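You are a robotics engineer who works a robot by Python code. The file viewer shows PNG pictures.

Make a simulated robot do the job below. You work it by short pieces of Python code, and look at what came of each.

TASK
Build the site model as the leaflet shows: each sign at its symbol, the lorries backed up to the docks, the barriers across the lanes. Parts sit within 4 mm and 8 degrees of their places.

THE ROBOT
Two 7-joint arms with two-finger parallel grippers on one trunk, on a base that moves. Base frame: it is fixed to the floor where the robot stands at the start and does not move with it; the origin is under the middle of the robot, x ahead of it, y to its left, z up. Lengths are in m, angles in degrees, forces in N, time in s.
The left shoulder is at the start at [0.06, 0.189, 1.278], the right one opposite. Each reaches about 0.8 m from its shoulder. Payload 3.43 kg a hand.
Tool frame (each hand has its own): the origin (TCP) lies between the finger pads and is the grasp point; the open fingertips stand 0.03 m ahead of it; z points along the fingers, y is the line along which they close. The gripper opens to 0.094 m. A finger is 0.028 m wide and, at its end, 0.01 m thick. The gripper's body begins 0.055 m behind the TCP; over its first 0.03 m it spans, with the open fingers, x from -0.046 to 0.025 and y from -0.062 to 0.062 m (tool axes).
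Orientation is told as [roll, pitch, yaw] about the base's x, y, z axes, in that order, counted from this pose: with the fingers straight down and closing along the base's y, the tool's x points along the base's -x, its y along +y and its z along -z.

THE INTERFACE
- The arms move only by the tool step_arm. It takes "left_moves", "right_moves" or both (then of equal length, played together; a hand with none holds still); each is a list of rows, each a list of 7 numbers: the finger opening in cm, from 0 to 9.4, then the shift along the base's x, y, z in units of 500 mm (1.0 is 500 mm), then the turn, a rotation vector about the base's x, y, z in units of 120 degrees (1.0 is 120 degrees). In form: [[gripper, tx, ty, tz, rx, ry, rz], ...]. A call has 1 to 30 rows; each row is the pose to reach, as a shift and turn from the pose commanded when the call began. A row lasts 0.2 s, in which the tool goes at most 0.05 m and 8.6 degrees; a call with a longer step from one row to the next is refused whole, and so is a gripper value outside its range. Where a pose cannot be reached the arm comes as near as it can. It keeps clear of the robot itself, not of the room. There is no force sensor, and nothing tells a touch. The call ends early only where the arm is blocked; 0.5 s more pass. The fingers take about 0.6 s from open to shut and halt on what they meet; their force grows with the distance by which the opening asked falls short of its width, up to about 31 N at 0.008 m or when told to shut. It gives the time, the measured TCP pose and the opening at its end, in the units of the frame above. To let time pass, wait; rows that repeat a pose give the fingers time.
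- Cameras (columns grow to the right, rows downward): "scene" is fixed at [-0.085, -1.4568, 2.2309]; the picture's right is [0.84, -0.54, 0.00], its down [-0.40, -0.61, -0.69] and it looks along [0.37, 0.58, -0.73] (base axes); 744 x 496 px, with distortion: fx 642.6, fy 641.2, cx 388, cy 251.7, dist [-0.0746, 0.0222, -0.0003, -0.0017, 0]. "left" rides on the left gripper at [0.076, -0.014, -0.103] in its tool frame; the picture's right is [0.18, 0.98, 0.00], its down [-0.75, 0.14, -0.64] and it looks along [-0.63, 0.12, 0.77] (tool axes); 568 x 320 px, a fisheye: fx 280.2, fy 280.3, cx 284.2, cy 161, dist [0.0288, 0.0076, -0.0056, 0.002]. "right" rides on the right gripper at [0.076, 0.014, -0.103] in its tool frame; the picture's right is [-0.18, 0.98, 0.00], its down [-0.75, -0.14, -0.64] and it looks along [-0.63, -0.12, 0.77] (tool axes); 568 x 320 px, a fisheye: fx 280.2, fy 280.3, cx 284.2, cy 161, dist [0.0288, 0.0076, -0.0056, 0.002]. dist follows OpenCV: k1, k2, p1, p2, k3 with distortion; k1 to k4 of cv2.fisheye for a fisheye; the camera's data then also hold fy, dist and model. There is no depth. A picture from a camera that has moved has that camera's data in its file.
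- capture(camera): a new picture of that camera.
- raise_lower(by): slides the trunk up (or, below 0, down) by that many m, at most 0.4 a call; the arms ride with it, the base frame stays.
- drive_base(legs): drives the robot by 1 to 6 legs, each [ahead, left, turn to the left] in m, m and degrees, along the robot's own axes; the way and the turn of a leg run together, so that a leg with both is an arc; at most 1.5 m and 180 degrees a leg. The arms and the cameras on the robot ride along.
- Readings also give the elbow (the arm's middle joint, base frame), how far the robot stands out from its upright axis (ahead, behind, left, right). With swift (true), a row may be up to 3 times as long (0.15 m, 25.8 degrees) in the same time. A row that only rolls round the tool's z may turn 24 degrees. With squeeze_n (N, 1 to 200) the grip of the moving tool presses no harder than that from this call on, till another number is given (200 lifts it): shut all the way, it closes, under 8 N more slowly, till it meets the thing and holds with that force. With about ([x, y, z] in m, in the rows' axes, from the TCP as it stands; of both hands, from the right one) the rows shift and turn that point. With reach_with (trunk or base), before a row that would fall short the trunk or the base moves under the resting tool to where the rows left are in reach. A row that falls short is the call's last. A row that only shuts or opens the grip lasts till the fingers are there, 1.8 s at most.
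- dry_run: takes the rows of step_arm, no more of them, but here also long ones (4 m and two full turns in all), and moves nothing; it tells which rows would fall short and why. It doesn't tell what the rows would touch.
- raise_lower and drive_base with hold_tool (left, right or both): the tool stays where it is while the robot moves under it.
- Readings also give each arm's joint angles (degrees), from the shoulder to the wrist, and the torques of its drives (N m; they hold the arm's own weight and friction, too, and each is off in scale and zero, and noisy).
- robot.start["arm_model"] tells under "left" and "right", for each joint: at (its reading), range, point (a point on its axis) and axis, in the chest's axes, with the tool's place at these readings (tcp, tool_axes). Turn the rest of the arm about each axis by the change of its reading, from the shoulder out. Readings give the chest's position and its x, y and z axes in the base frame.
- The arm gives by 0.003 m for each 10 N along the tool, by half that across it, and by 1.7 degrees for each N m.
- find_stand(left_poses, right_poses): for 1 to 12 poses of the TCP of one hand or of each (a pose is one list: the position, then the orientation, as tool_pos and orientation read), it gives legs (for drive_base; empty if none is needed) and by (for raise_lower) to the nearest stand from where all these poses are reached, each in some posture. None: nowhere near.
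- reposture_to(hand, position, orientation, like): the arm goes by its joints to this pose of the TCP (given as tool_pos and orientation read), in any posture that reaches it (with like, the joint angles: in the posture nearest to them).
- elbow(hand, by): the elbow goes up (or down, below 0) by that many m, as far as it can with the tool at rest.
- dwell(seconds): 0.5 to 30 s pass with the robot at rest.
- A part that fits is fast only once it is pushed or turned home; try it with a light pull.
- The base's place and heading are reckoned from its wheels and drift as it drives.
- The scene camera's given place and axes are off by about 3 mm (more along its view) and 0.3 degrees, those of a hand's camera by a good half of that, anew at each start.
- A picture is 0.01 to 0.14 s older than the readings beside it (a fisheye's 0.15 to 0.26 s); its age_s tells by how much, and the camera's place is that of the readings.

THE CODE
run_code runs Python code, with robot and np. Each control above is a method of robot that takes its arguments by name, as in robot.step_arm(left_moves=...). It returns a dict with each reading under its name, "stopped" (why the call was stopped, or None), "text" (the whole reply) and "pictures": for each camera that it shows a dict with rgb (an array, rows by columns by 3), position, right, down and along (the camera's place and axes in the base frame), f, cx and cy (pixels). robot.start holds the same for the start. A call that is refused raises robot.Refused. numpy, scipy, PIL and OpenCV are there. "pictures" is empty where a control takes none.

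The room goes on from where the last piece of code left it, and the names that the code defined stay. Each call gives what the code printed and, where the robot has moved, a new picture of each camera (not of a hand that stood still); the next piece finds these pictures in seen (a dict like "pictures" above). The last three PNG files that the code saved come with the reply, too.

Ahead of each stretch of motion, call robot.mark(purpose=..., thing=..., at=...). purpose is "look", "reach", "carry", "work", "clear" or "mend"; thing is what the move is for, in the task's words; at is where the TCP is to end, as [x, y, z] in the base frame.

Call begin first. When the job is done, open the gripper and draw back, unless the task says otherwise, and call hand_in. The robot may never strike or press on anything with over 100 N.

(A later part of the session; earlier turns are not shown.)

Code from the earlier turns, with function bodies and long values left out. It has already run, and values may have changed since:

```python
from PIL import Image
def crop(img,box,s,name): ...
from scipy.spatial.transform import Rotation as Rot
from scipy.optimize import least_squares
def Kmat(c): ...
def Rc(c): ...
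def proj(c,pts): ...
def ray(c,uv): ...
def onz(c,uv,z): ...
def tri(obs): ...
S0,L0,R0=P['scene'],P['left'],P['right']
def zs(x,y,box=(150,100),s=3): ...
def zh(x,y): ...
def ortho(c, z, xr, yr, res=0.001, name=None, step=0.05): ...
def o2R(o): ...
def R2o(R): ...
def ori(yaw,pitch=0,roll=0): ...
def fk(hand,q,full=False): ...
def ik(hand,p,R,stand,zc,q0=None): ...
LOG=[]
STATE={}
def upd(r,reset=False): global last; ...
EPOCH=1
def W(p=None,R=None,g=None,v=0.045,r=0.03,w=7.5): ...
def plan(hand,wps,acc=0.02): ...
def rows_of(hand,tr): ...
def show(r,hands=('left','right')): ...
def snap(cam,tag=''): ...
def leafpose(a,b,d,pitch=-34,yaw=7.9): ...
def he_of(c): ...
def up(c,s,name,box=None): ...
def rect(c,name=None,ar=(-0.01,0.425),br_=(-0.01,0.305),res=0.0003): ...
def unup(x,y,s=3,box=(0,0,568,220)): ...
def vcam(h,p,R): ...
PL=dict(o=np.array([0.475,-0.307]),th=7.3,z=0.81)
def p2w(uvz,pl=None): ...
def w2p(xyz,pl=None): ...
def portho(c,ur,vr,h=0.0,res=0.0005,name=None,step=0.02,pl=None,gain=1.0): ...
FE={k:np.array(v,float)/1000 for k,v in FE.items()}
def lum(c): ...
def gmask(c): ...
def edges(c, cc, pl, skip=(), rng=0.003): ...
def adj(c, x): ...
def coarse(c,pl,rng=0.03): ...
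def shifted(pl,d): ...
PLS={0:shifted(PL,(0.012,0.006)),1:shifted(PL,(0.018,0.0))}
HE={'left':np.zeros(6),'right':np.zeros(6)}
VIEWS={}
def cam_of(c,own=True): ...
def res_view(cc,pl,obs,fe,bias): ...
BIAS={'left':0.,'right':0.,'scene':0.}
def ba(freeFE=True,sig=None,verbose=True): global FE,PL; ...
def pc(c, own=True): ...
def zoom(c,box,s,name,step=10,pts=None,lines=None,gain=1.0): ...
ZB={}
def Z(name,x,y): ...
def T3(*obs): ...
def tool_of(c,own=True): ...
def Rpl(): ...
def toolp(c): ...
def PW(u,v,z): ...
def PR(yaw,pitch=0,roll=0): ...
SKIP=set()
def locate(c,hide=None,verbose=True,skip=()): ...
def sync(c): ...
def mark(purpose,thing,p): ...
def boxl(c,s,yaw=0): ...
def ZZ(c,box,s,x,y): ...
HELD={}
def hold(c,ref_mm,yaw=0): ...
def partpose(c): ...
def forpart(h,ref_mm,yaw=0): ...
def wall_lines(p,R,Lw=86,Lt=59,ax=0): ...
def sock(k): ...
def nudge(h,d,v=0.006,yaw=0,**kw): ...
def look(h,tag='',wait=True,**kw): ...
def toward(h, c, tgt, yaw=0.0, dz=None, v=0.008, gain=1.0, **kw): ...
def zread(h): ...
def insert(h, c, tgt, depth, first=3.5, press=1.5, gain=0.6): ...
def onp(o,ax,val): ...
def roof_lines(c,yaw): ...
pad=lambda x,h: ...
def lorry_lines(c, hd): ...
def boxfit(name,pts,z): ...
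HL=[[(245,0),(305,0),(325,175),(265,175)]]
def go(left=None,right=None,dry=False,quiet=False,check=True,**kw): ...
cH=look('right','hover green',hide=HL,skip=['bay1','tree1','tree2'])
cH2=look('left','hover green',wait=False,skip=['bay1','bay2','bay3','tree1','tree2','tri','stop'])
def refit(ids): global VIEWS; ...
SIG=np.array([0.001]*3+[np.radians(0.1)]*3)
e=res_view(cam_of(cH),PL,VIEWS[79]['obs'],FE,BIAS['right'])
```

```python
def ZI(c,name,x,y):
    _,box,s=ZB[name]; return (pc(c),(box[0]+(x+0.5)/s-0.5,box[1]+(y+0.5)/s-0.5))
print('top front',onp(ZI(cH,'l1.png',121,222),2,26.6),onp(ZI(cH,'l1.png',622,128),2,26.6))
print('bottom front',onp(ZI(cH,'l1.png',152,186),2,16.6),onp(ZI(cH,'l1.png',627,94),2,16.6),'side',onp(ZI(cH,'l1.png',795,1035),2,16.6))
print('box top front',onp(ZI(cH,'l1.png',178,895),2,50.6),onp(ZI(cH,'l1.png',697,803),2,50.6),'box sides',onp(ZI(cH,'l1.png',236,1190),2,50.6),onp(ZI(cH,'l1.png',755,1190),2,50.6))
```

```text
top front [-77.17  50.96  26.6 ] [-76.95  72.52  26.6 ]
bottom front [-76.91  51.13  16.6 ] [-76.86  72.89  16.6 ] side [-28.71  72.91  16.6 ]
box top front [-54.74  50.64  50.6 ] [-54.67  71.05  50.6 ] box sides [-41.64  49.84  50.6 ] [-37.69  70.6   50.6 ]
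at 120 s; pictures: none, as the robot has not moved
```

```python
hold(cH,(-36.0,61.85,16.6),0.0)
LK=dict(hide=HL,skip=['bay1','tree1','tree2'])
toward('right',cH,(-26.05,61.0,2.5))
c=look('right','near green',**LK); pp_,Rp_=partpose(c)
c2_=look('left','near green',wait=False,skip=['bay1','bay2','bay3','tree1','tree2','tri','stop'])
fo=lambda p,R,s:boxl(p,(s[0],s[1],0),R)[:1]
zoom(c,(238,0,310,100),12,'a.png',lines=sock('bay1')+fo(pp_,Rp_,(82,22)),gain=1.3); zoom(c2_,(0,90,70,165),12,'b.png',lines=sock('bay1')+fo(pp_,Rp_,(82,22)),gain=1.3);
```

```text
held at [10.1  1.5 54.8] [-0.05 -0.24 -0.1 ]
 move [  9.95  -0.85 -14.1 ] 0.0
 locate 81 30 ['P', 'bay2', 'bay3', 'dock', 'noentry', 'speed', 'tri'] rms 0.14 [-0.3 -0.9  0. ] [ 0.07 -0.    0.05]
 sync right was off [1.4 0.9 0.2] [-0.    0.02 -0.03] tool [-14.3  60.4  57.5] [-0.06  0.26 -0.13]
  read [-14.5  59.8  57.6] tq [-0.34, -10.94, -5.17, -0.44, -0.26, 0.16, -0.1] w 0.019
 part at [-24.66  61.94   2.72] [-0.    0.02 -0.03]
 locate 82 12 ['barL', 'dock', 'gate', 'speed'] rms 0.16 [-0.1 -0.3  0.1] [-0.    0.    0.02]
 sync left was off [-0.2  0.8  0.6] [0.   0.02 0.04] tool [ -7.2 402.3 141. ] [ -0.12  -0.01 -25.19]
  read [ -7.  401.1 140.2] tq [-0.02, -11.56, -6.83, -1.33, 0.1, -0.02, -0.14] w 0.0305
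at 121 s; pictures: scene, right, a.png, b.png
```

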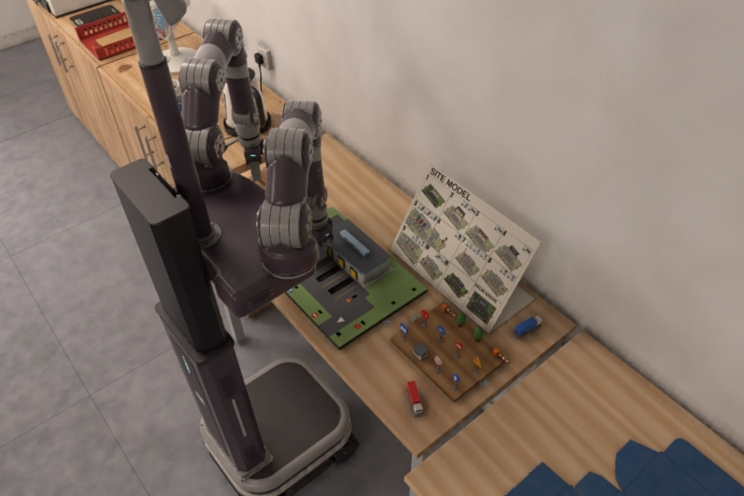

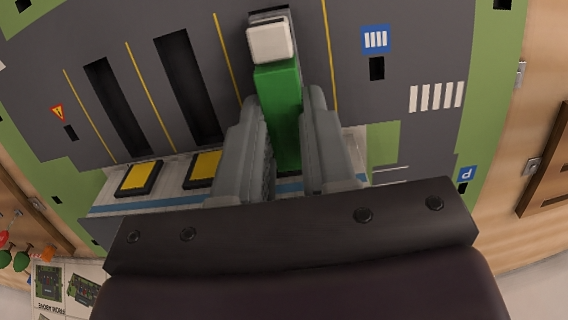

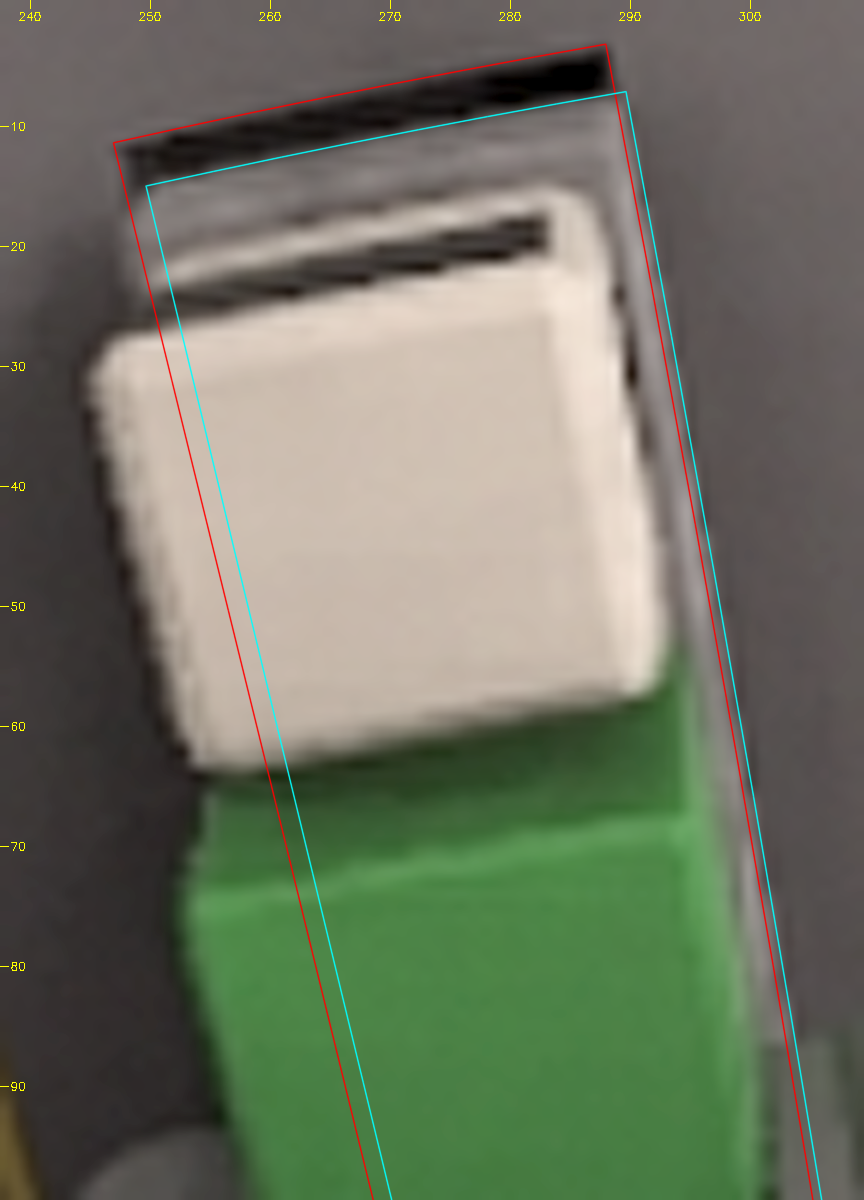

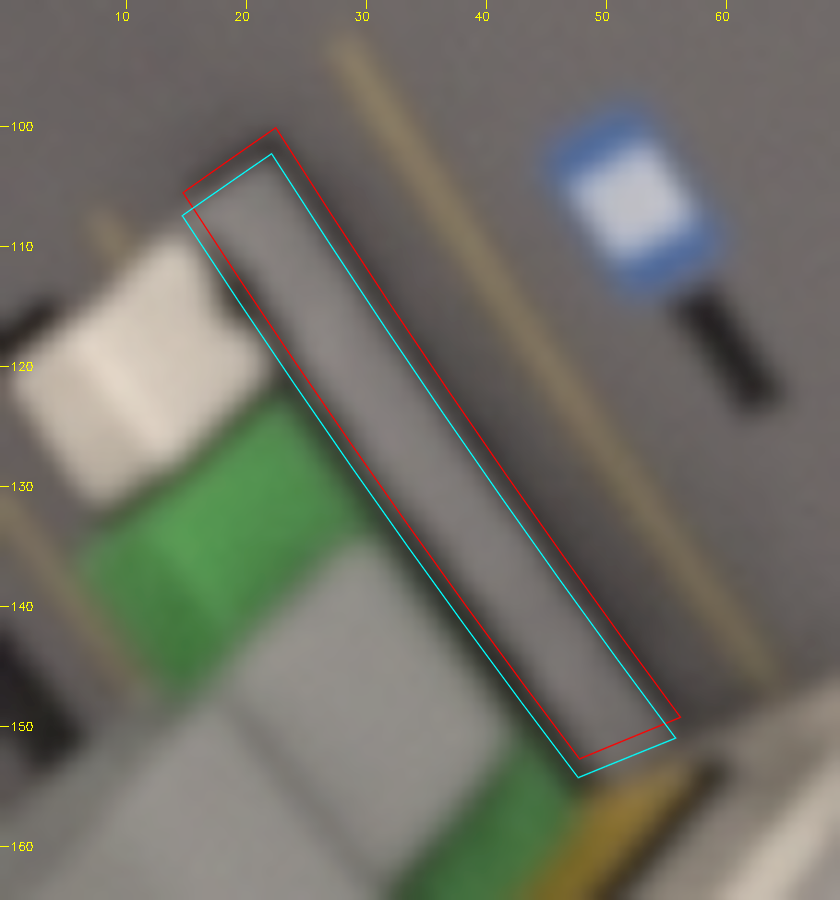

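```python
def qlook(h,tag,**kw):
    r=robot.dwell(seconds=0.5); upd(r); c=snap(h,tag); locate(c,verbose=False,**kw)
    p,R=tool_of(c); STATE[h].update(p=p,R=R)
    q,Rq=toolp(c); H=HELD[h]; pp=(q+Rq@H['t'])*1000; e=Rot.from_matrix(Rq@H['R']).as_euler('xyz',degrees=True)
    ob=VIEWS[c['id']]['obs']; rms=np.sqrt(np.mean(np.minimum(res_view(cam_of(c),PL,ob,FE,BIAS[h])**2,1))) if ob else -1
    print(' [%d] part'%c['id'],np.round(pp,2),np.round(e,2),'edges',len(ob),'rms %.2f'%rms,'tq',last[h+'_joint torques'][:6]); return c,pp
def align(h,c,tgt,kw,yaw=0.0,tol=0.4,z=1.6,n=3,gain=0.85,yawtol=0.5):
    q,Rq=toolp(c); H=HELD[h]; p=(q+Rq@H['t'])*1000
    for i in range(n):
        y=Rot.from_matrix(toolp(c)[1]@H['R']).as_euler('xyz',degrees=True)[2]; dy=(yaw-y+180)%360-180
        e=np.array(tgt)-p[:2]
        if np.abs(e).max()<=tol and abs(dy)<yawtol and p[2]<4.5: break
        toward(h,c,(tgt[0],tgt[1],z if i==0 or p[2]>z else max(p[2],1.2)),yaw=yaw if abs(dy)>=yawtol else y,gain=gain if np.abs(e).max()<3 else 0.95)
        c,p=qlook(h,'align',**kw)
    return c,p
c,p=align('right',c,(-26.05,61.0),LK)
```

```text
move [-1.18 -0.8  -1.12] 0.0
 [83] part [-26.54  60.9    2.1 ] [-0.04  0.04 -0.04] edges 30 rms 0.13 tq [-0.13, -10.77, -5.73, -0.37, -0.28, 0.16]
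 move [ 0.41  0.08 -0.5 ] 0.0
 [84] part [-26.19  60.37   1.84] [-0.02  0.05 -0.05] edges 30 rms 0.13 tq [0.14, -11.31, -5.01, -0.64, -0.23, 0.19]
 move [ 0.12  0.54 -0.24] 0.0
 [85] part [-26.55  61.23   2.11] [ 0.01  0.02 -0.  ] edges 30 rms 0.15 tq [0.09, -11.09, -5.33, -0.71, -0.23, 0.18]
at 125 s; pictures: scene
```

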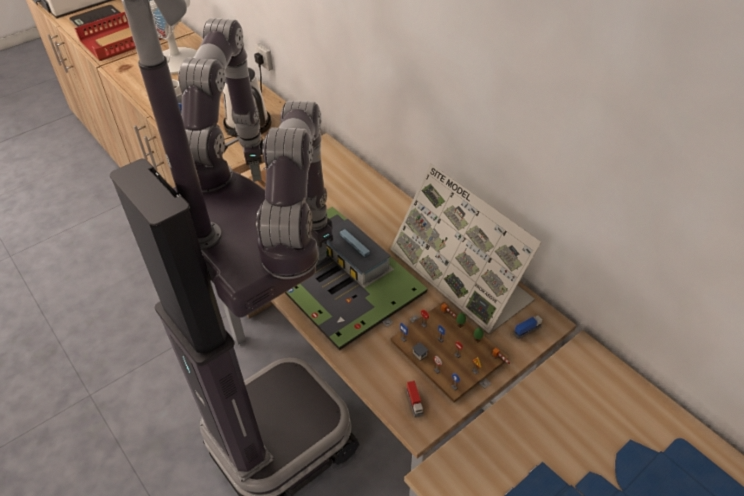

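```python
ok=insert('right',c,(-26.05,61.0),10,first=2.8,gain=0.6)
c,p=qlook('right','seat green',**LK)
```

```text
went -3.9 of -4.9 [0.94, -10.07, -5.42, 0.39, -0.13, 0.21, -0.17]
 total -9.4 of -12.1 [0.23, -10.07, -3.19, 0.18, -0.17, 0.62, -0.19]
 [86] part [-25.88  61.28  -9.33] [0.03 0.03 0.05] edges 32 rms 0.14 tq [0.12, -9.77, -3.79, 0.43, -0.18, 0.38]
at 126 s; pictures: scene, right
```

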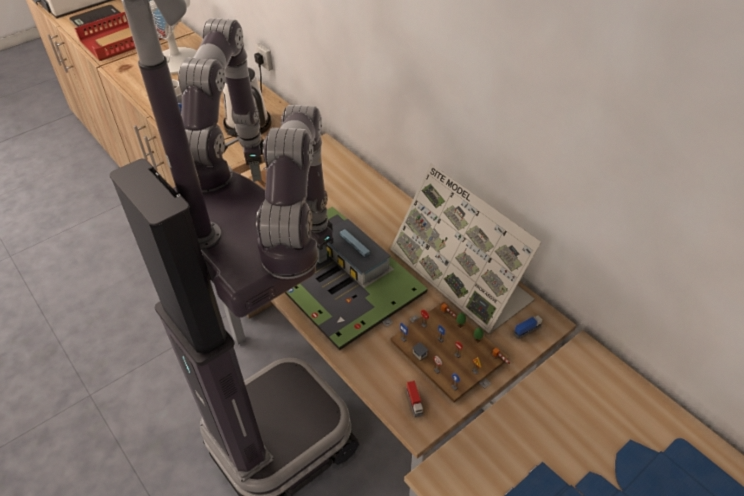

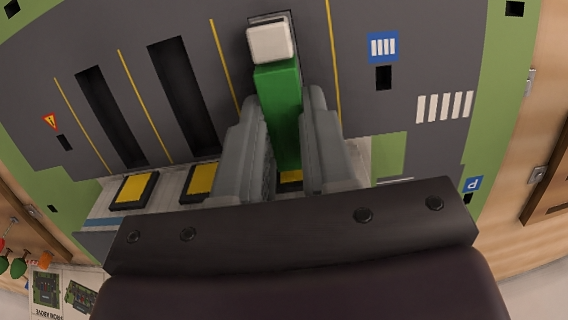

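```python
SKIP.add('bay1')
mark('clear','green lorry',PW(-16,61,100))
s=STATE['right']; go(right=[W(s['p']+[0,0,0.0008],g=3.4)],quiet=True)
mark('reach','red lorry',PW(-106.9,-469.3,39))
go(right=[W(PW(-16,60,100),PR(0),v=0.025,r=0.025),W(PW(-45,-230,118),PR(35),g=4.0,r=0.08),W(PW(-106.9,-469.3,112),PR(62.5),r=0.03),W(PW(-106.9,-469.3,72),v=0.02)])
cA=look('right','pre red')
zoom(cA,(200,0,380,200),6,'b.png');
```

```text
right pos [0.447, -0.7822, 0.8839] ori [-0.5, -0.2, 69.2] w 0.0395 err mm [ 1.5 -0.1 -1.8] deg [ 0.  -0.5 -0.4] q [68.4, 58.4, 18.6, 104.2, -15.1, -1.4, -114.8] tq [-0.18, -12.0, -4.85, -0.48, -0.25, 0.19, -0.19]
t 131.9 stopped None chest [0.1999, -0.3197, 1.2754]
 sync right was off [ 0.7 -0.9 -1.9] [ 0.24 -0.33 -0.4 ] tool [-106.2 -470.2   70.1] [-0.18 -0.36 62.1 ]
  read [-105.5 -469.3   70. ] tq [-0.17, -11.77, -5.22, -0.35, -0.21, 0.14, -0.17] w 0.0395
at 132 s; pictures: scene, right, b.png
```

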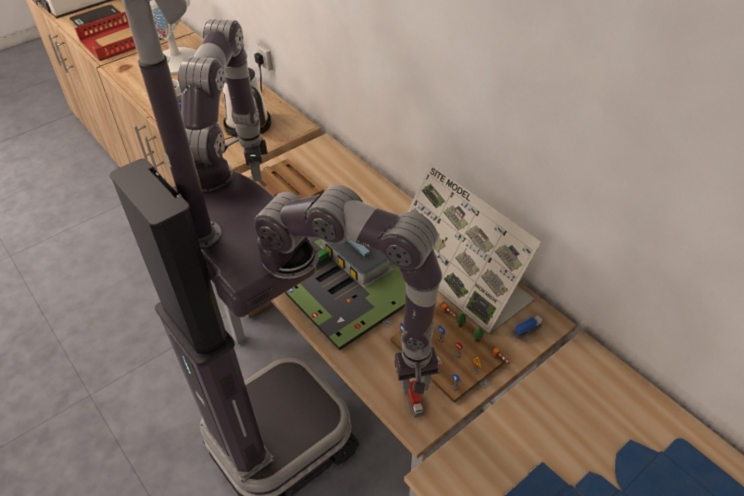

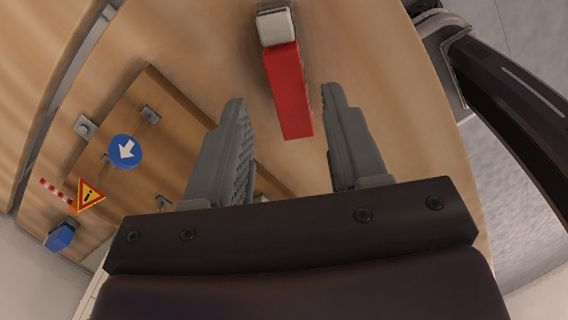

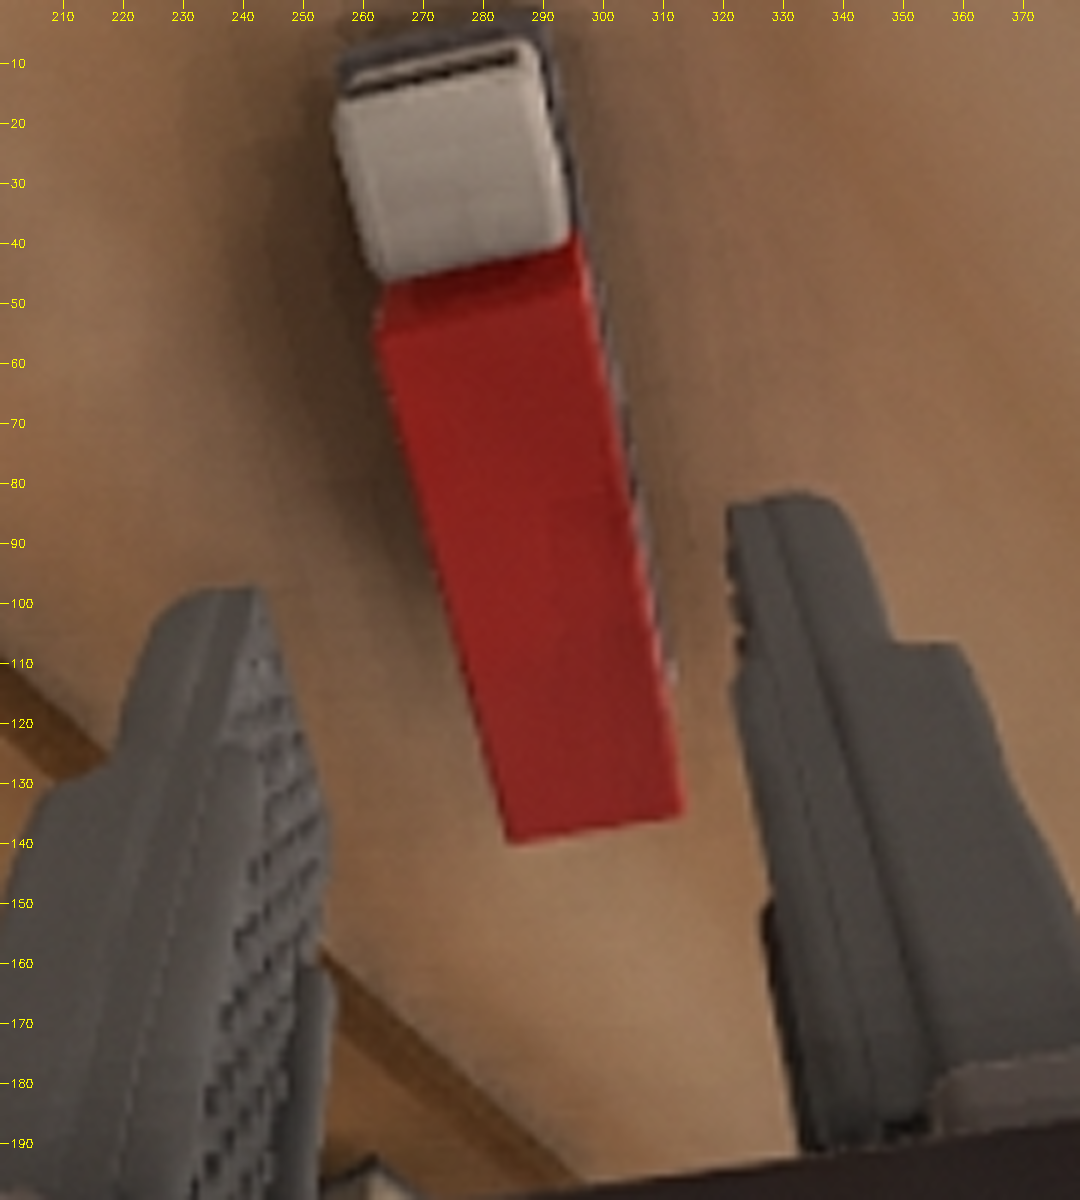

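```python
bc,hd=boxfit('b.png',[(373,337),(586,288),(506,846),(687,815)],20.5)
go(right=[W(PW(bc[0],bc[1],38.5),PR(hd+180),g=3.2,v=0.015)],quiet=True)
go(right=[W(g=0.0)],quiet=True)
cG=snap('right','grip red'); print(last['right_width'],toolp(cG)[0]*1000,R2o(toolp(cG)[1]),w2p(last['right_tool_pos'])*1000)
assert 0.016<last['right_width']<0.025
mark('carry','red lorry',PW(-16,1,45))
go(right=[W(PW(bc[0],bc[1],105),v=0.02,r=0.03),W(PW(-68,-250,125),PR(45),r=0.06),W(PW(-26,1,105),PR(0),r=0.025),W(PW(-20,0,66),v=0.012)])
LK=dict(hide=HL,skip=['bay2','tree1','tree2'])
cH=look('right','hover red',**LK)
cH2=look('left','hover red',wait=False,skip=['bay1','bay2','bay3','tree1','tree2','tri','stop'])
pp_,Rp_=partpose(cH)
zoom(cH,(238,0,310,100),12,'a.png',lines=sock('bay2')+fo(pp_,Rp_,(82,22)),gain=1.3); zoom(cH2,(0,100,60,180),12,'b.png',lines=sock('bay2')+fo(pp_,Rp_,(82,22)),gain=1.3);
```

```text
box centre [-108.1 -467.1   20.5] heading -116.54 len 60.2 w [20.1 20.3]
0.0191 [-109.5282 -467.7348   39.0853] [ 0.2449  0.2185 63.5988] [[-109.5527 -466.7201   39.0333]]
right pos [0.4714, -0.3047, 0.8803] ori [0.0, 0.2, 7.5] w 0.0191 err mm [-2.   1.   0.6] deg [-0.   0.2  0.4] q [-38.2, 38.8, 51.9, 94.5, -1.7, -5.1, 40.0] tq [-0.22, -9.45, -4.99, 0.03, -0.26, 0.16, -0.1]
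t 139.4 stopped None chest [0.2002, -0.3187, 1.2717]
 locate 89 29 ['P', 'barR', 'bay3', 'dock', 'speed', 'stop', 'tri'] rms 0.13 [ 0.4  1.1 -1. ] [0.05 0.02 0.05]
 sync right was off [-1.6  1.6  0.8] [-0.05  0.16  0.37] tool [-21.6   1.6  66.8] [-0.05  0.16  0.37]
  read [-21.9   1.2  66.7] tq [0.09, -9.67, -4.81, 0.05, -0.26, 0.19, -0.11] w 0.0191
 locate 90 12 ['barL', 'dock', 'gate', 'speed'] rms 0.16 [-0.9 -0.2 -0.8] [ 0.02 -0.07 -0.  ]
 sync left was off [-0.4  0.  -0.1] [ 0.01 -0.01  0.  ] tool [ -7.5 402.3 140.9] [ -0.11  -0.02 -25.18]
  read [ -6.2 401.  140.4] tq [0.03, -11.39, -7.05, -0.93, 0.11, 0.02, -0.07] w 0.0305
 part at [-31.91   2.99  11.99] [ 0.01 -0.08  0.47]
at 140 s; pictures: scene, right, a.png, b.png
```

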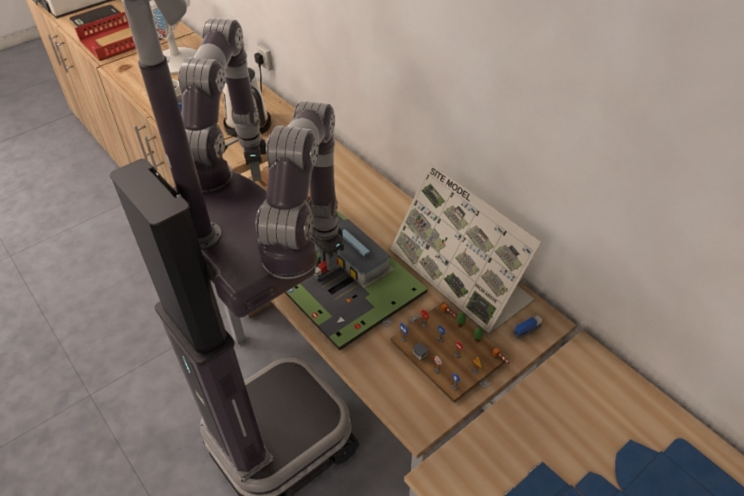

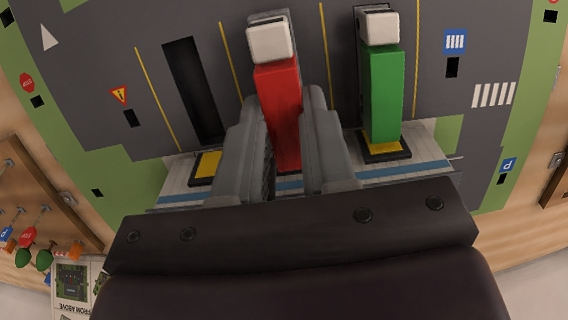

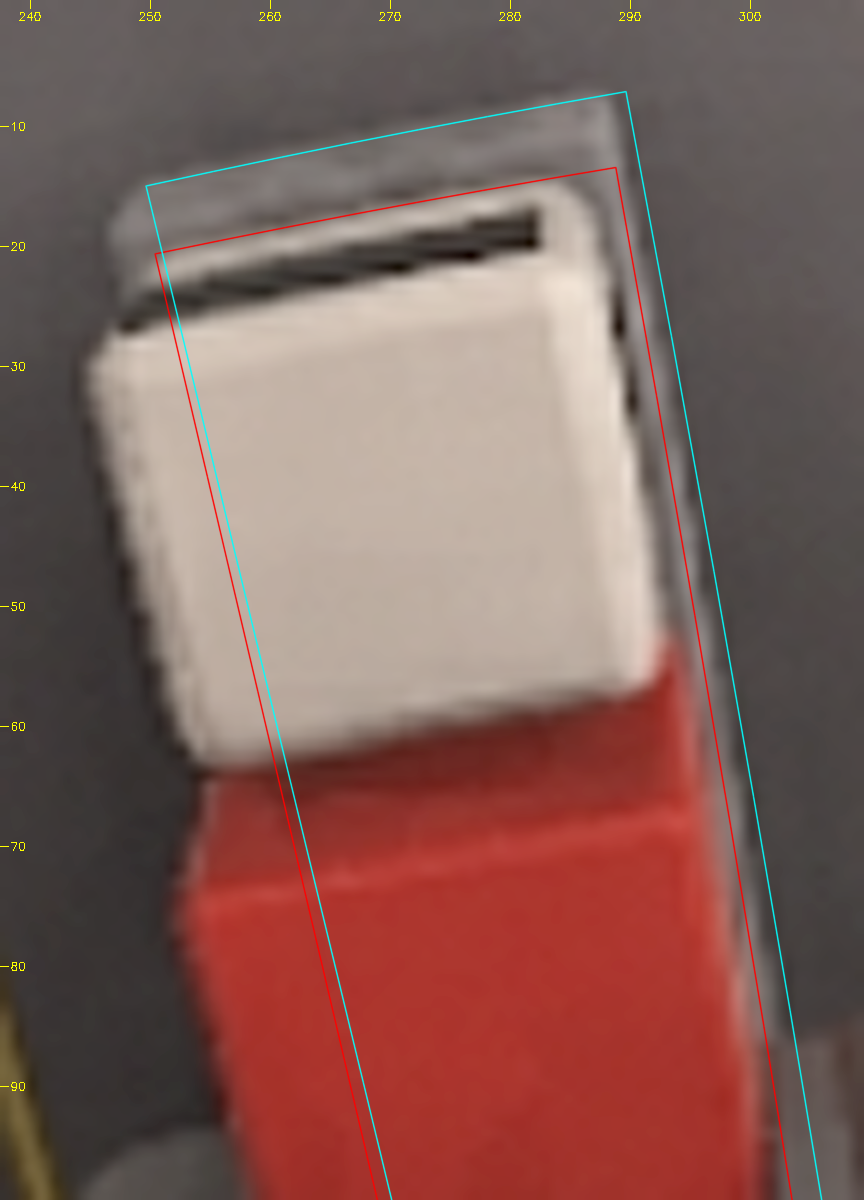

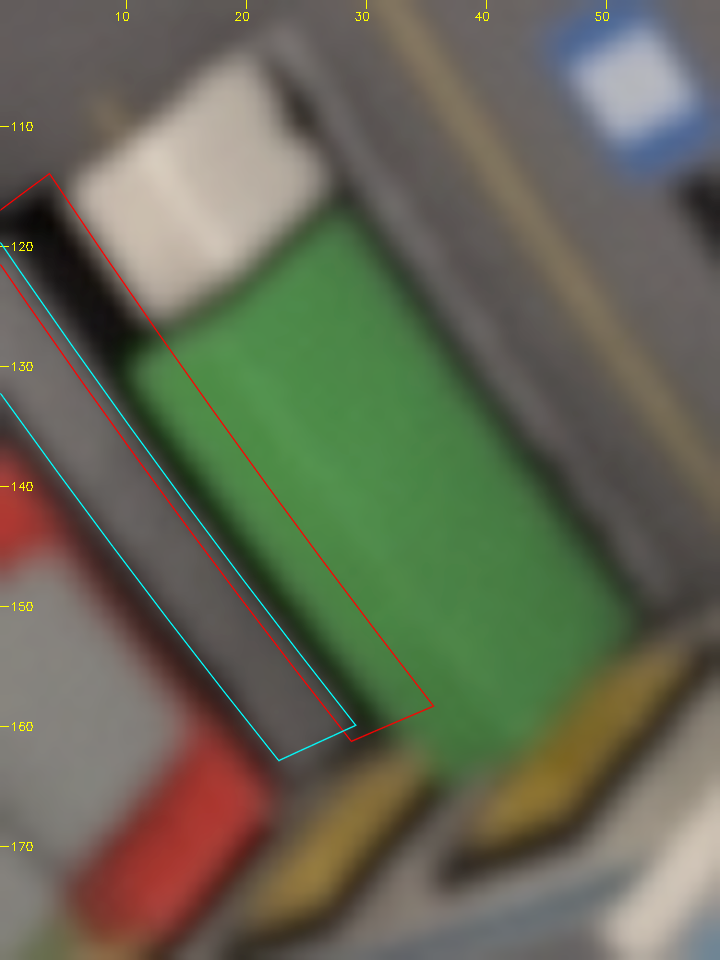

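```python
def place(h,c,key,kw,yaw=0.0,depth=10,tol=0.55,yawtol=0.5,tgt=None,n=3):
    tgt=FE[key][:2]*1000 if tgt is None else np.array(tgt,float)
    c,p=align(h,c,tgt,kw,yaw=yaw,tol=tol,z=2.0,n=n,yawtol=yawtol)
    ok=insert(h,c,tgt,depth,first=2.8,gain=0.6)
    c,p=qlook(h,'seat',**kw); return c,p
hold(cH,(-31.95,2.45,12.0),0.5)
c,p=place('right',cH,'bay2',LK,yawtol=0.35)
```

```text
held at [10.2  1.  54.8] [-0.05 -0.16  0.37]
 move [  5.68  -1.49 -10.  ] -0.5
 [91] part [-26.65   0.6    0.96] [-0.04  0.09 -0.  ] edges 24 rms 0.11 tq [-0.21, -9.97, -4.98, -0.08, -0.22, 0.16]
 move [0.59 0.32 0.24] 0.0
 [92] part [-26.44   0.75   1.2 ] [-0.03  0.09  0.  ] edges 26 rms 0.11 tq [-0.23, -9.6, -4.76, -0.18, -0.24, 0.15]
 went -1.7 of -4.0 [0.21, -9.65, -3.85, 0.62, -0.21, 0.38, -0.06]
 NOT IN
 [93] part [-25.62   0.97  -2.39] [ 0.13 -0.01  0.08] edges 25 rms 0.12 tq [0.4, -8.81, -3.8, 0.94, -0.19, 0.58]
at 144 s; pictures: scene, right
```

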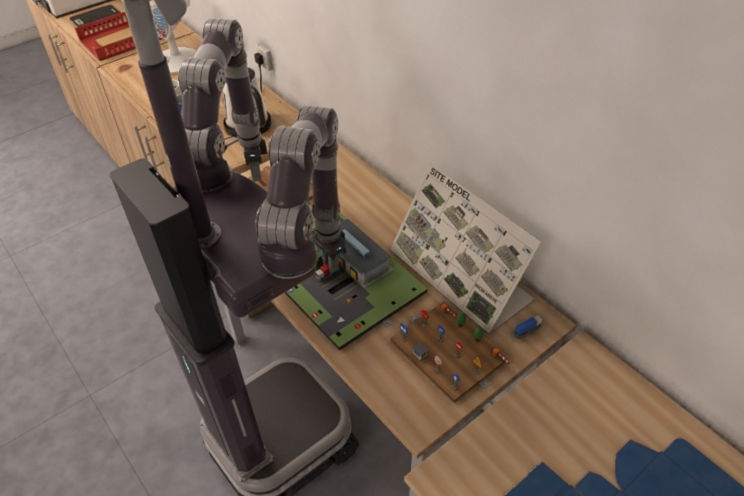

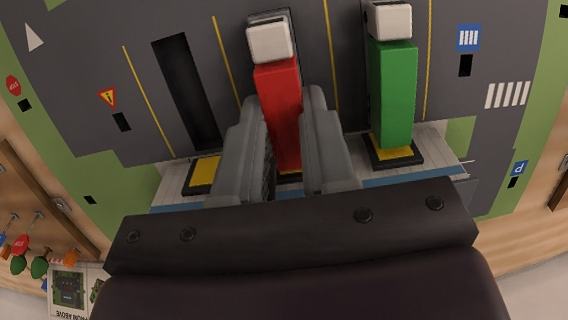

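```python
def seat(h,p,depth=10,press=1.2,d=(0,0)):
    nudge(h,(d[0],d[1],-(depth+p[2])-press),v=0.006,quiet=True)
def place(h,c,key,kw,yaw=0.0,depth=10,tol=0.55,yawtol=0.5,tgt=None,n=3,press=1.2):
    tgt=FE[key][:2]*1000 if tgt is None else np.array(tgt,float)
    c,p=align(h,c,tgt,kw,yaw=yaw,tol=tol,z=2.0,n=n,yawtol=yawtol)
    ok=insert(h,c,tgt,depth,first=2.8,gain=0.6,press=press)
    c,p=qlook(h,'seat',**kw)
    if not ok and p[2]<-1.3:
        seat(h,p,depth,press); c,p=qlook(h,'seat',**kw)
    return c,p
seat('right',p,d=(-0.3,0)); c,p=qlook('right','seat red',**LK)
```

```text
[94] part [-25.81   0.94  -9.44] [0.1  0.02 0.07] edges 24 rms 0.11 tq [0.79, -7.67, -3.39, -0.08, -0.03, 0.28]
at 145 s; pictures: scene, right
```

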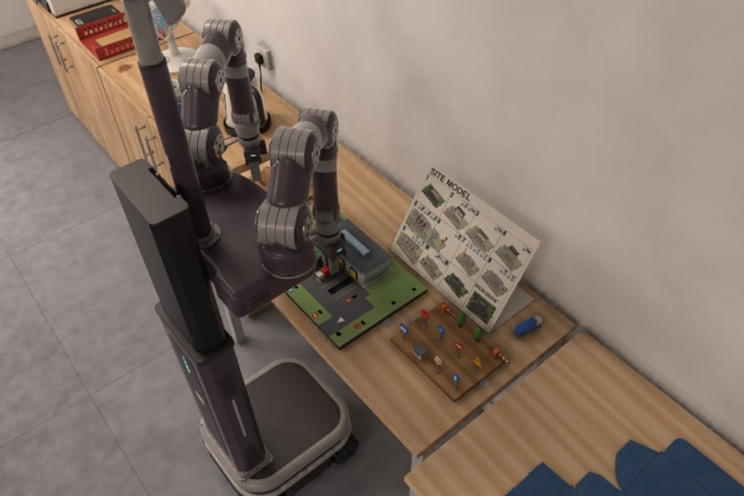

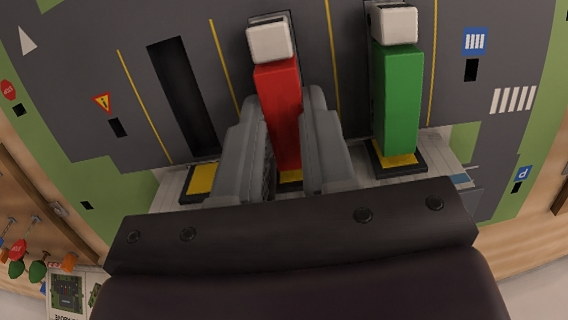

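```python
SKIP.add('bay2')
mark('clear','red lorry',PW(-40,1,125))
s=STATE['right']; go(right=[W(s['p']+[0,0,0.0008],g=3.4)],quiet=True)
go(right=[W(PW(-16,1,90),PR(0),v=0.025,r=0.025),W(PW(-40,1,125),g=3.6)],quiet=True)
mark('reach','blue lorry',PW(275,-516,38))
def drive(legs):
    global EPOCH,PL
    r=robot.drive_base(legs=legs); print(r['stopped'],r['robot x, y, heading'],r['chest position']); upd(r,True)
    PLS[EPOCH+1]=dict(PLS[EPOCH],o=PLS[EPOCH]['o'].copy()); EPOCH+=1; PL=PLS[EPOCH]
drive([[0.045,-0.075,0]])
r=robot.dwell(seconds=0.5); upd(r,True)
cB=snap('right','B'); cBl=snap('left','B')
print(coarse(cB,PL,0.012),coarse(cBl,PL,0.012))
```

```text
None [0.2535, -0.3856, 7.5] [0.2571, -0.3866, 1.2759]
[ 0.001 -0.003] [ 0.003 -0.003]
at 150 s; pictures: scene, right, left
```

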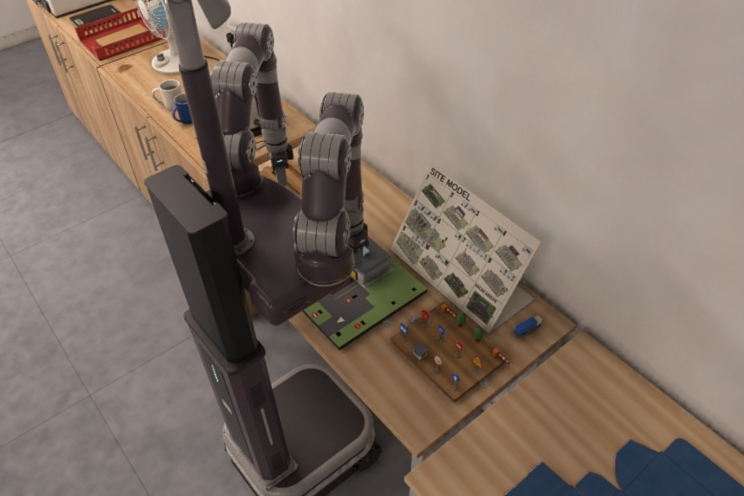

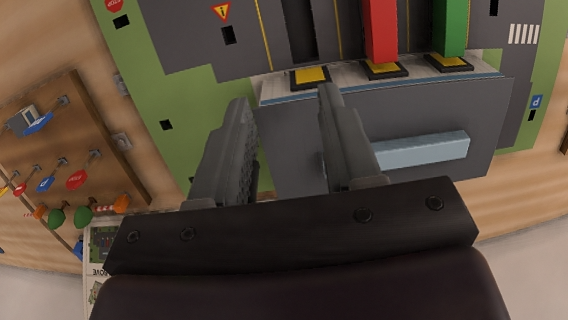

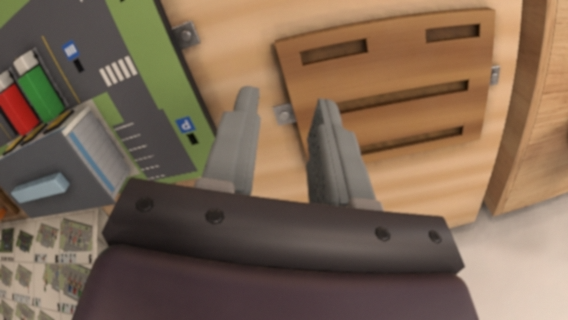

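```python
def register(cs,kws):
    global PL
    pl=shifted(PLS[EPOCH],np.mean([coarse(c,PLS[EPOCH],0.012) for c in cs],0)); xs=np.zeros((len(cs),6))
    for c,kw in zip(cs,kws): c['hide']=kw.get('hide',[])
    for it in range(3):
        obs=[edges(c,adj(c,HE[c['cam']]+x),pl,SKIP|set(kw.get('skip',()))) for c,x,kw in zip(cs,xs,kws)]
        def f(y):
            p2=dict(pl,o=y[:2],th=np.degrees(y[2])); r=[]
            for i,c in enumerate(cs):
                x=y[3+6*i:9+6*i]; r.append(x/SIG)
                if obs[i]: e=res_view(adj(c,HE[c['cam']]+x),p2,obs[i],FE,BIAS[c['cam']])/0.2; r.append(np.sign(e)*np.sqrt(2*np.log1p(e*e/2)))
            return np.concatenate(r)
        y=least_squares(f,np.r_[pl['o'],np.radians(pl['th']),xs.ravel()],x_scale=0.001).x
        pl=dict(pl,o=y[:2].copy(),th=np.degrees(y[2])); xs=y[3:].reshape(-1,6)
    PLS[EPOCH]=pl; PL=pl; print(pl,[len(o) for o in obs])
    for c,kw in zip(cs,kws): locate(c,**kw); sync(c)
register([cB,cBl],[dict(skip=['tree1']),dict(skip=['bay3','tree1','tree2','tri','stop'])])
print('shoulder',w2p(np.array(last['chest axes']).T@[0.0591,-0.187,0]+last['chest position'])*1000)
wp=[W(PW(50,-380,140),PR(-120),r=0.08,w=8),W(PW(170,-548,135),PR(-191),g=4.2,r=0.06,w=8),W(PW(275,-535,120),r=0.03),W(PW(275,-526,74),v=0.015)]
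go(right=wp+[W(PW(275,-515,38),v=0.015)],dry=True);
```

```text
{'o': array([ 0.4932, -0.3044]), 'th': np.float64(7.156787272871066), 'z': np.float64(0.8136666644568646)} [24, 6]
 locate 95 24 ['P', 'bay3', 'dock', 'stop', 'tree2', 'tri'] rms 0.14 [0.1 0.  0.4] [ 0.03 -0.06 -0.01]
 sync right was off [ 0.1  0.4 -0.3] [ 0.14 -0.11 -0.07] tool [  7.5 -76.3 125.7] [ 0.04  0.19 -0.33]
 locate 96 6 ['P', 'dock'] rms 0.11 [-0.1 -0.3 -0. ] [ 0.03  0.   -0.02]
 sync left was off [ 1.2  0.7 -1.2] [-0.12 -0.06  0.01] tool [ 39.6 327.4 140.2] [ -0.18  -0.01 -25.25]
shoulder [[-183.8354 -238.5799  462.3248]]
33 rows: right hand would fall short: row 13, 14, 15, 16, 17 (row 13: joint 7 at its end (1 is at the shoulder); short by 0.005 m and 31.0 degrees; another posture of the arm reaches the last pose; with reach_with the robot looks for a place from which the rows are in reach)
at 150 s; pictures: scene
```

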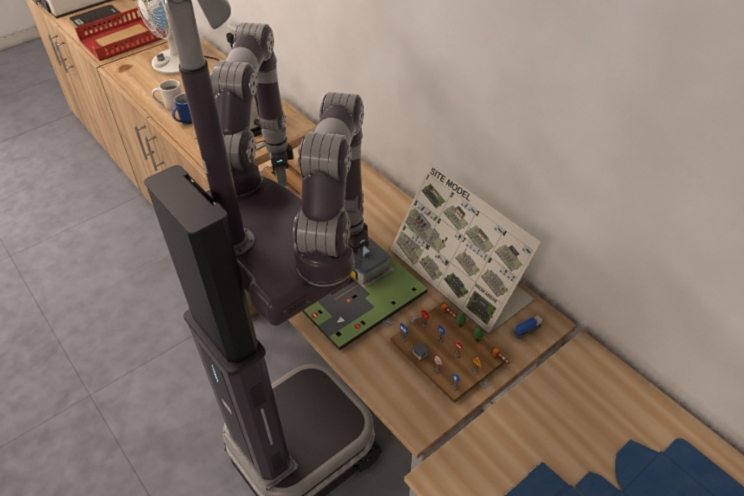

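```python
def rows_of(hand,tr):
    s=STATE[hand]; out=[]; prev=np.zeros(3)
    for p,R,g in tr:
        rv=np.degrees(Rot.from_matrix(R@s['R'].T).as_rotvec()); n=np.linalg.norm(rv)
        if n>90:
            alt=rv/n*(n-360)
            if np.linalg.norm(alt-prev)<np.linalg.norm(rv-prev): rv=alt
        prev=rv
        out.append([round(min(9.4,max(0,g)),3)]+list(map(float,(p-s['p'])/0.5))+list(map(float,rv/120)))
    return out
print(last['right_joint angles'])
go(right=wp+[W(PW(275,-515,38),v=0.015)],dry=True);
st=(0.2535,-0.3856,7.5)
for w in wp+[W(PW(275,-515,38))]: print(ik('right',w['p'],w['R'] if w['R'] is not None else PR(-191),st,1.276))
```

```text
[-40.1, 25.6, 53.6, 103.6, -3.0, -2.7, 43.9]
33 rows: every row is in reach
(array([ 31.,  28.,  45., 105.,   2.,   1.,  87.]), 0.0)
(array([ 41.,  59.,  18.,  70.,   0.,  33., 150.]), 0.0)
(array([ 33.,  81.,   3.,  45.,   0.,  51., 158.]), 0.0)
(array([ 32.,  90.,   1.,  40.,   0.,  50., 159.]), 0.0)
(array([ 31.,  97.,  -1.,  35.,   0.,  49., 160.]), 0.0)
at 150 s; pictures: scene
```

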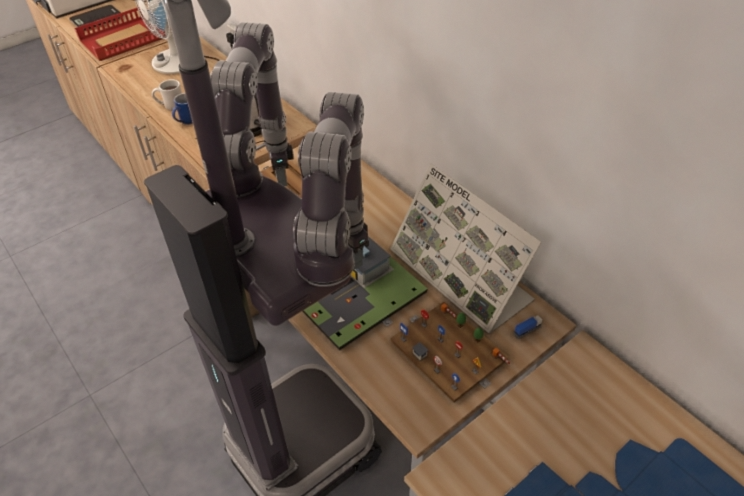

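```python
zoom(S0,(195,245,290,330),10,'a.png',gain=1.5,lines=[])
cs=cam_of(S0); tcp=np.array(robot.start['right_tool_pos'])
print('camera centre px',proj(cs,R0['position']),proj(cs,[tcp+[-0.10,0.014,0.103],tcp+[-0.11,0.014,0.103],tcp+[-0.12,0.014,0.103]]))
zoom(S0,(205,10,290,90),10,'b.png',gain=1.2); zoom(LOG[3],(500,190,568,260),10,'c.png')
zoom(LOG[66],(360,0,568,260),4,'c.png')
```

```text
camera centre px [[216.3801 277.834 ]] [[206.5641 283.2133]
 [202.0927 285.1818]
 [197.6    287.1601]]
at 150 s; pictures: a.png, b.png, c.png
```

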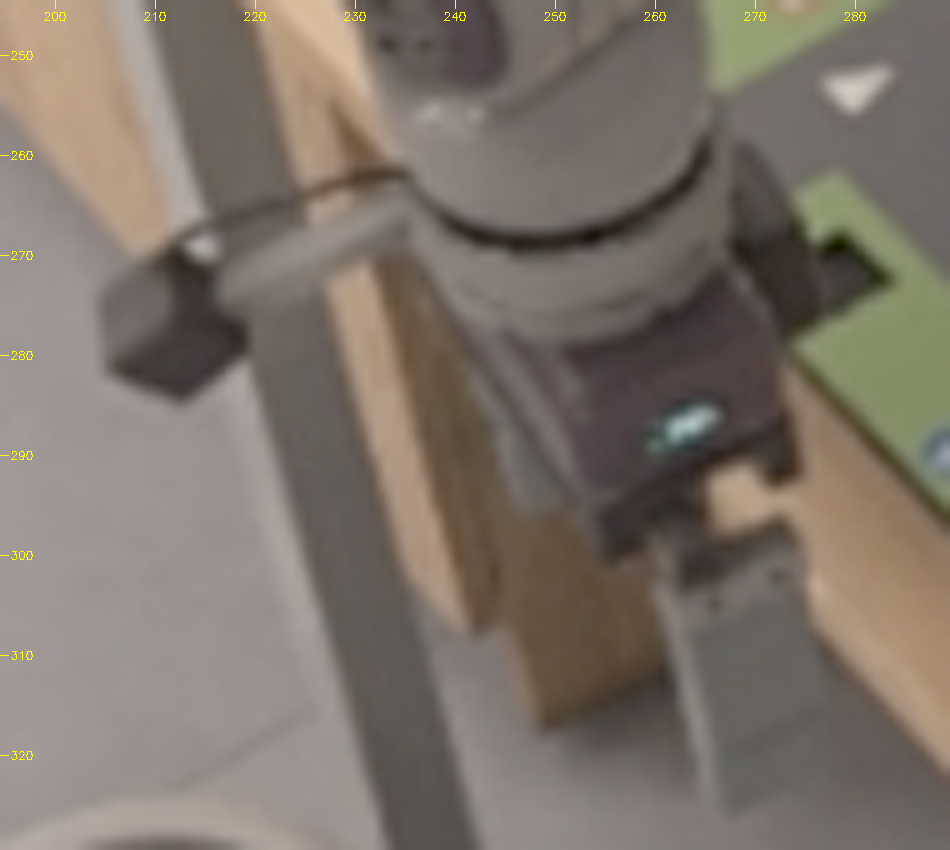

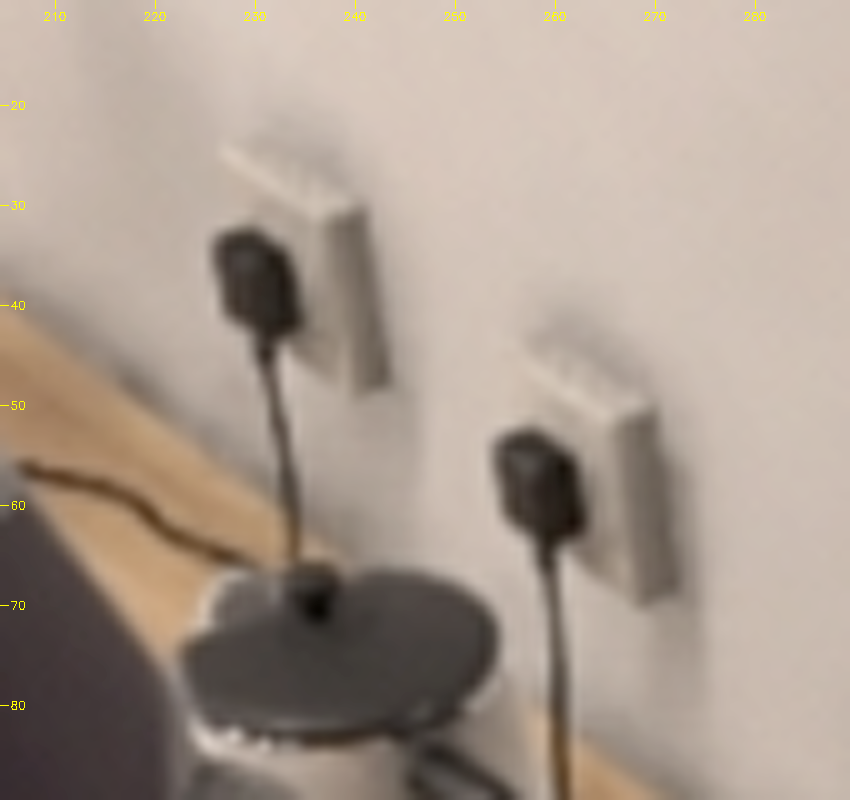

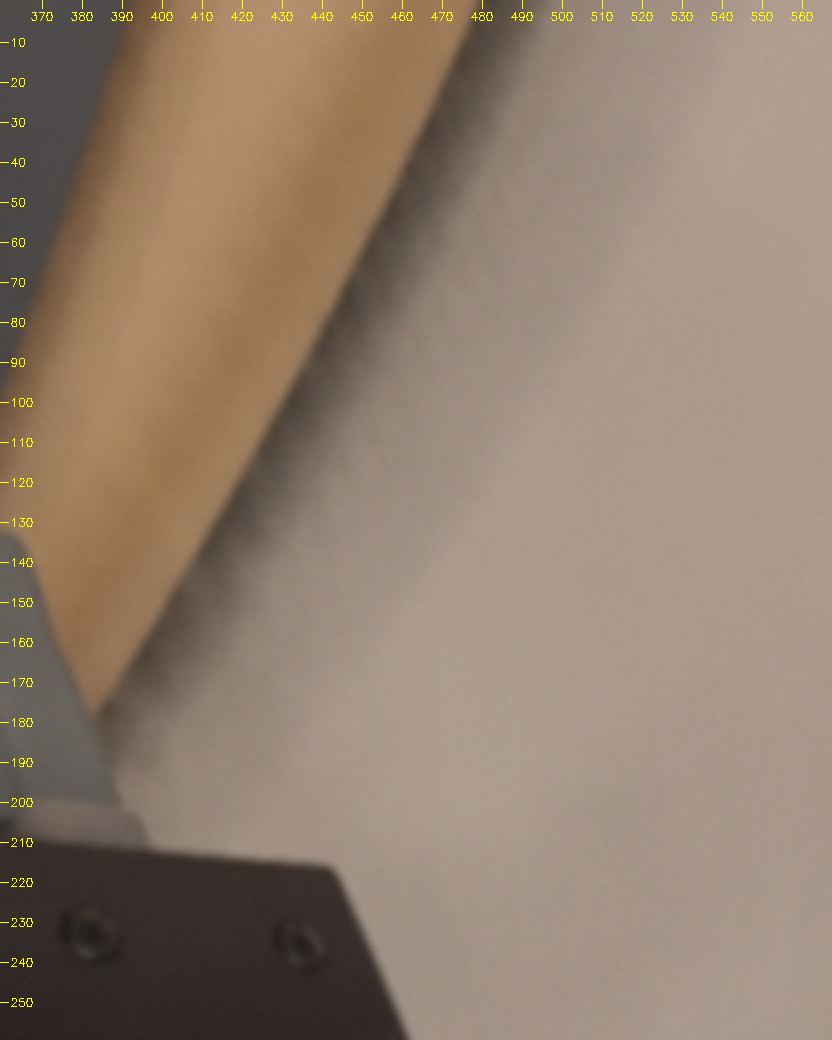

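```python
import inspect
print([ (np.round(w2p(w['p'])[0]*1000,1), w['g']) for w in wp])
mark('reach','blue lorry',PW(275,-515,38.5))
r=go(right=wp)
c=look('right','blue hover')
zoom(c,(0,0,568,320),2,'a.png',step=40,lines=lorry_lines((277,-511,-13),-11))
```

```text
[(array([  50., -380.,  140.]), None), (array([ 170., -548.,  135.]), 4.2), (array([ 275., -535.,  120.]), None), (array([ 275., -526.,   74.]), None)]
right pos [0.8313, -0.7932, 0.8853] ori [0.0, 0.1, 176.4] w 0.042 err mm [-0.3 -1.2 -2.4] deg [-0.  -0.1  0.2] q [32.4, 91.3, -5.6, 47.9, 0.0, 46.2, 159.0] tq [-0.23, -16.73, -8.72, -3.76, -0.21, 0.02, -0.1]
t 157.0 stopped None chest [0.2577, -0.3866, 1.2804]
 sync right was off [-0.2 -0.2 -1.4] [-0.06  0.17  0.25] tool [ 274.8 -526.2   72.6] [  0.09  -0.16 169.25]
  read [ 274.6 -527.3   71.7] tq [-0.16, -16.25, -8.67, -3.62, -0.19, 0.11, -0.15] w 0.042
at 158 s; pictures: scene, right, a.png
```

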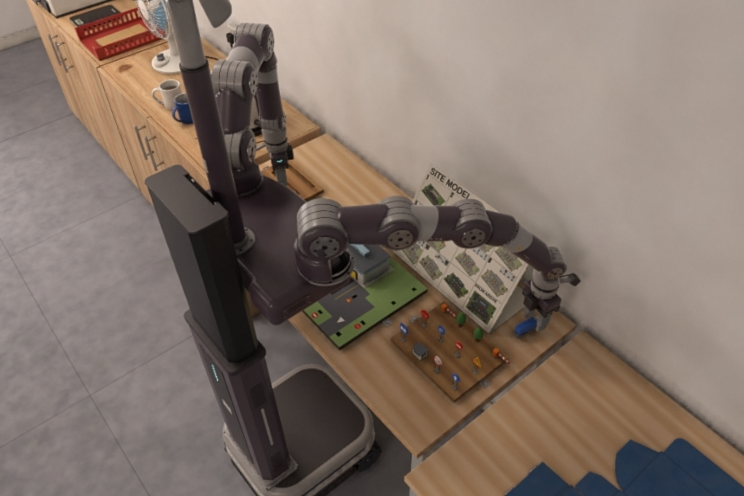

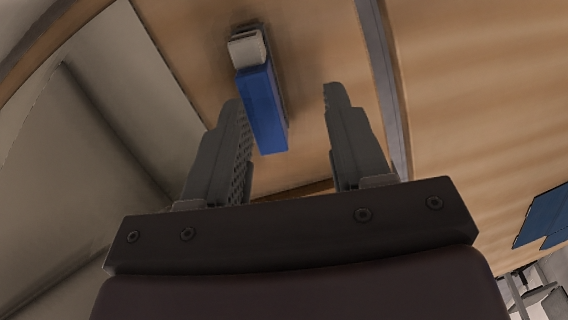

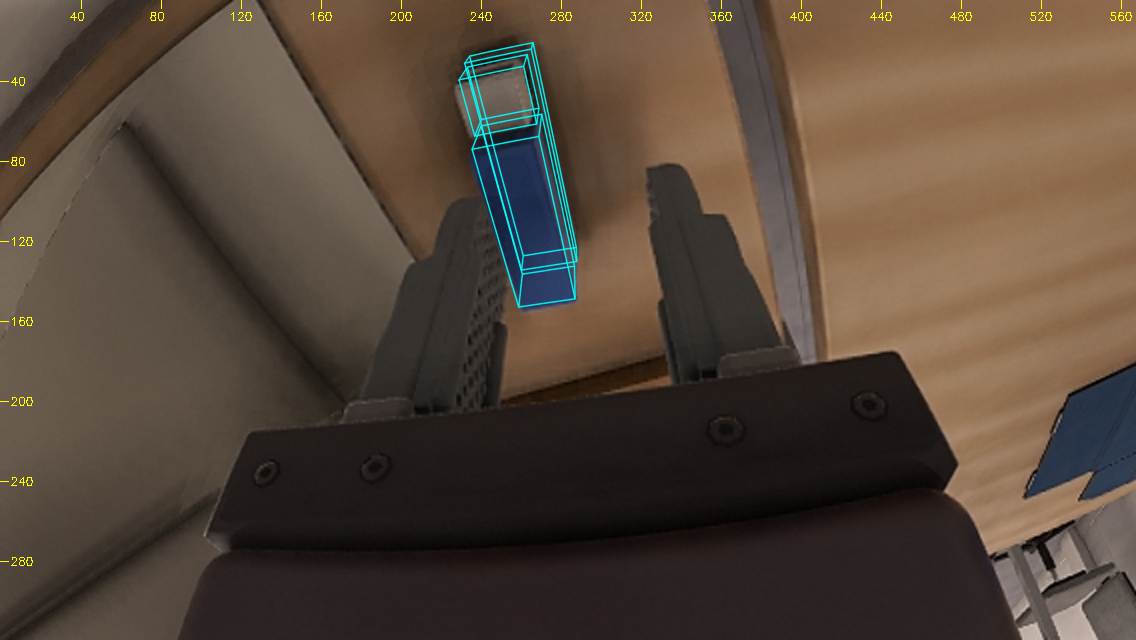

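```python
cb=c
zoom(c,(205,10,325,170),6,'b.png',gain=1.5)
zoom(c,(0,0,260,260),4,'a.png',step=20,gain=1.5)
```

```text
at 158 s; pictures: b.png, a.png
```

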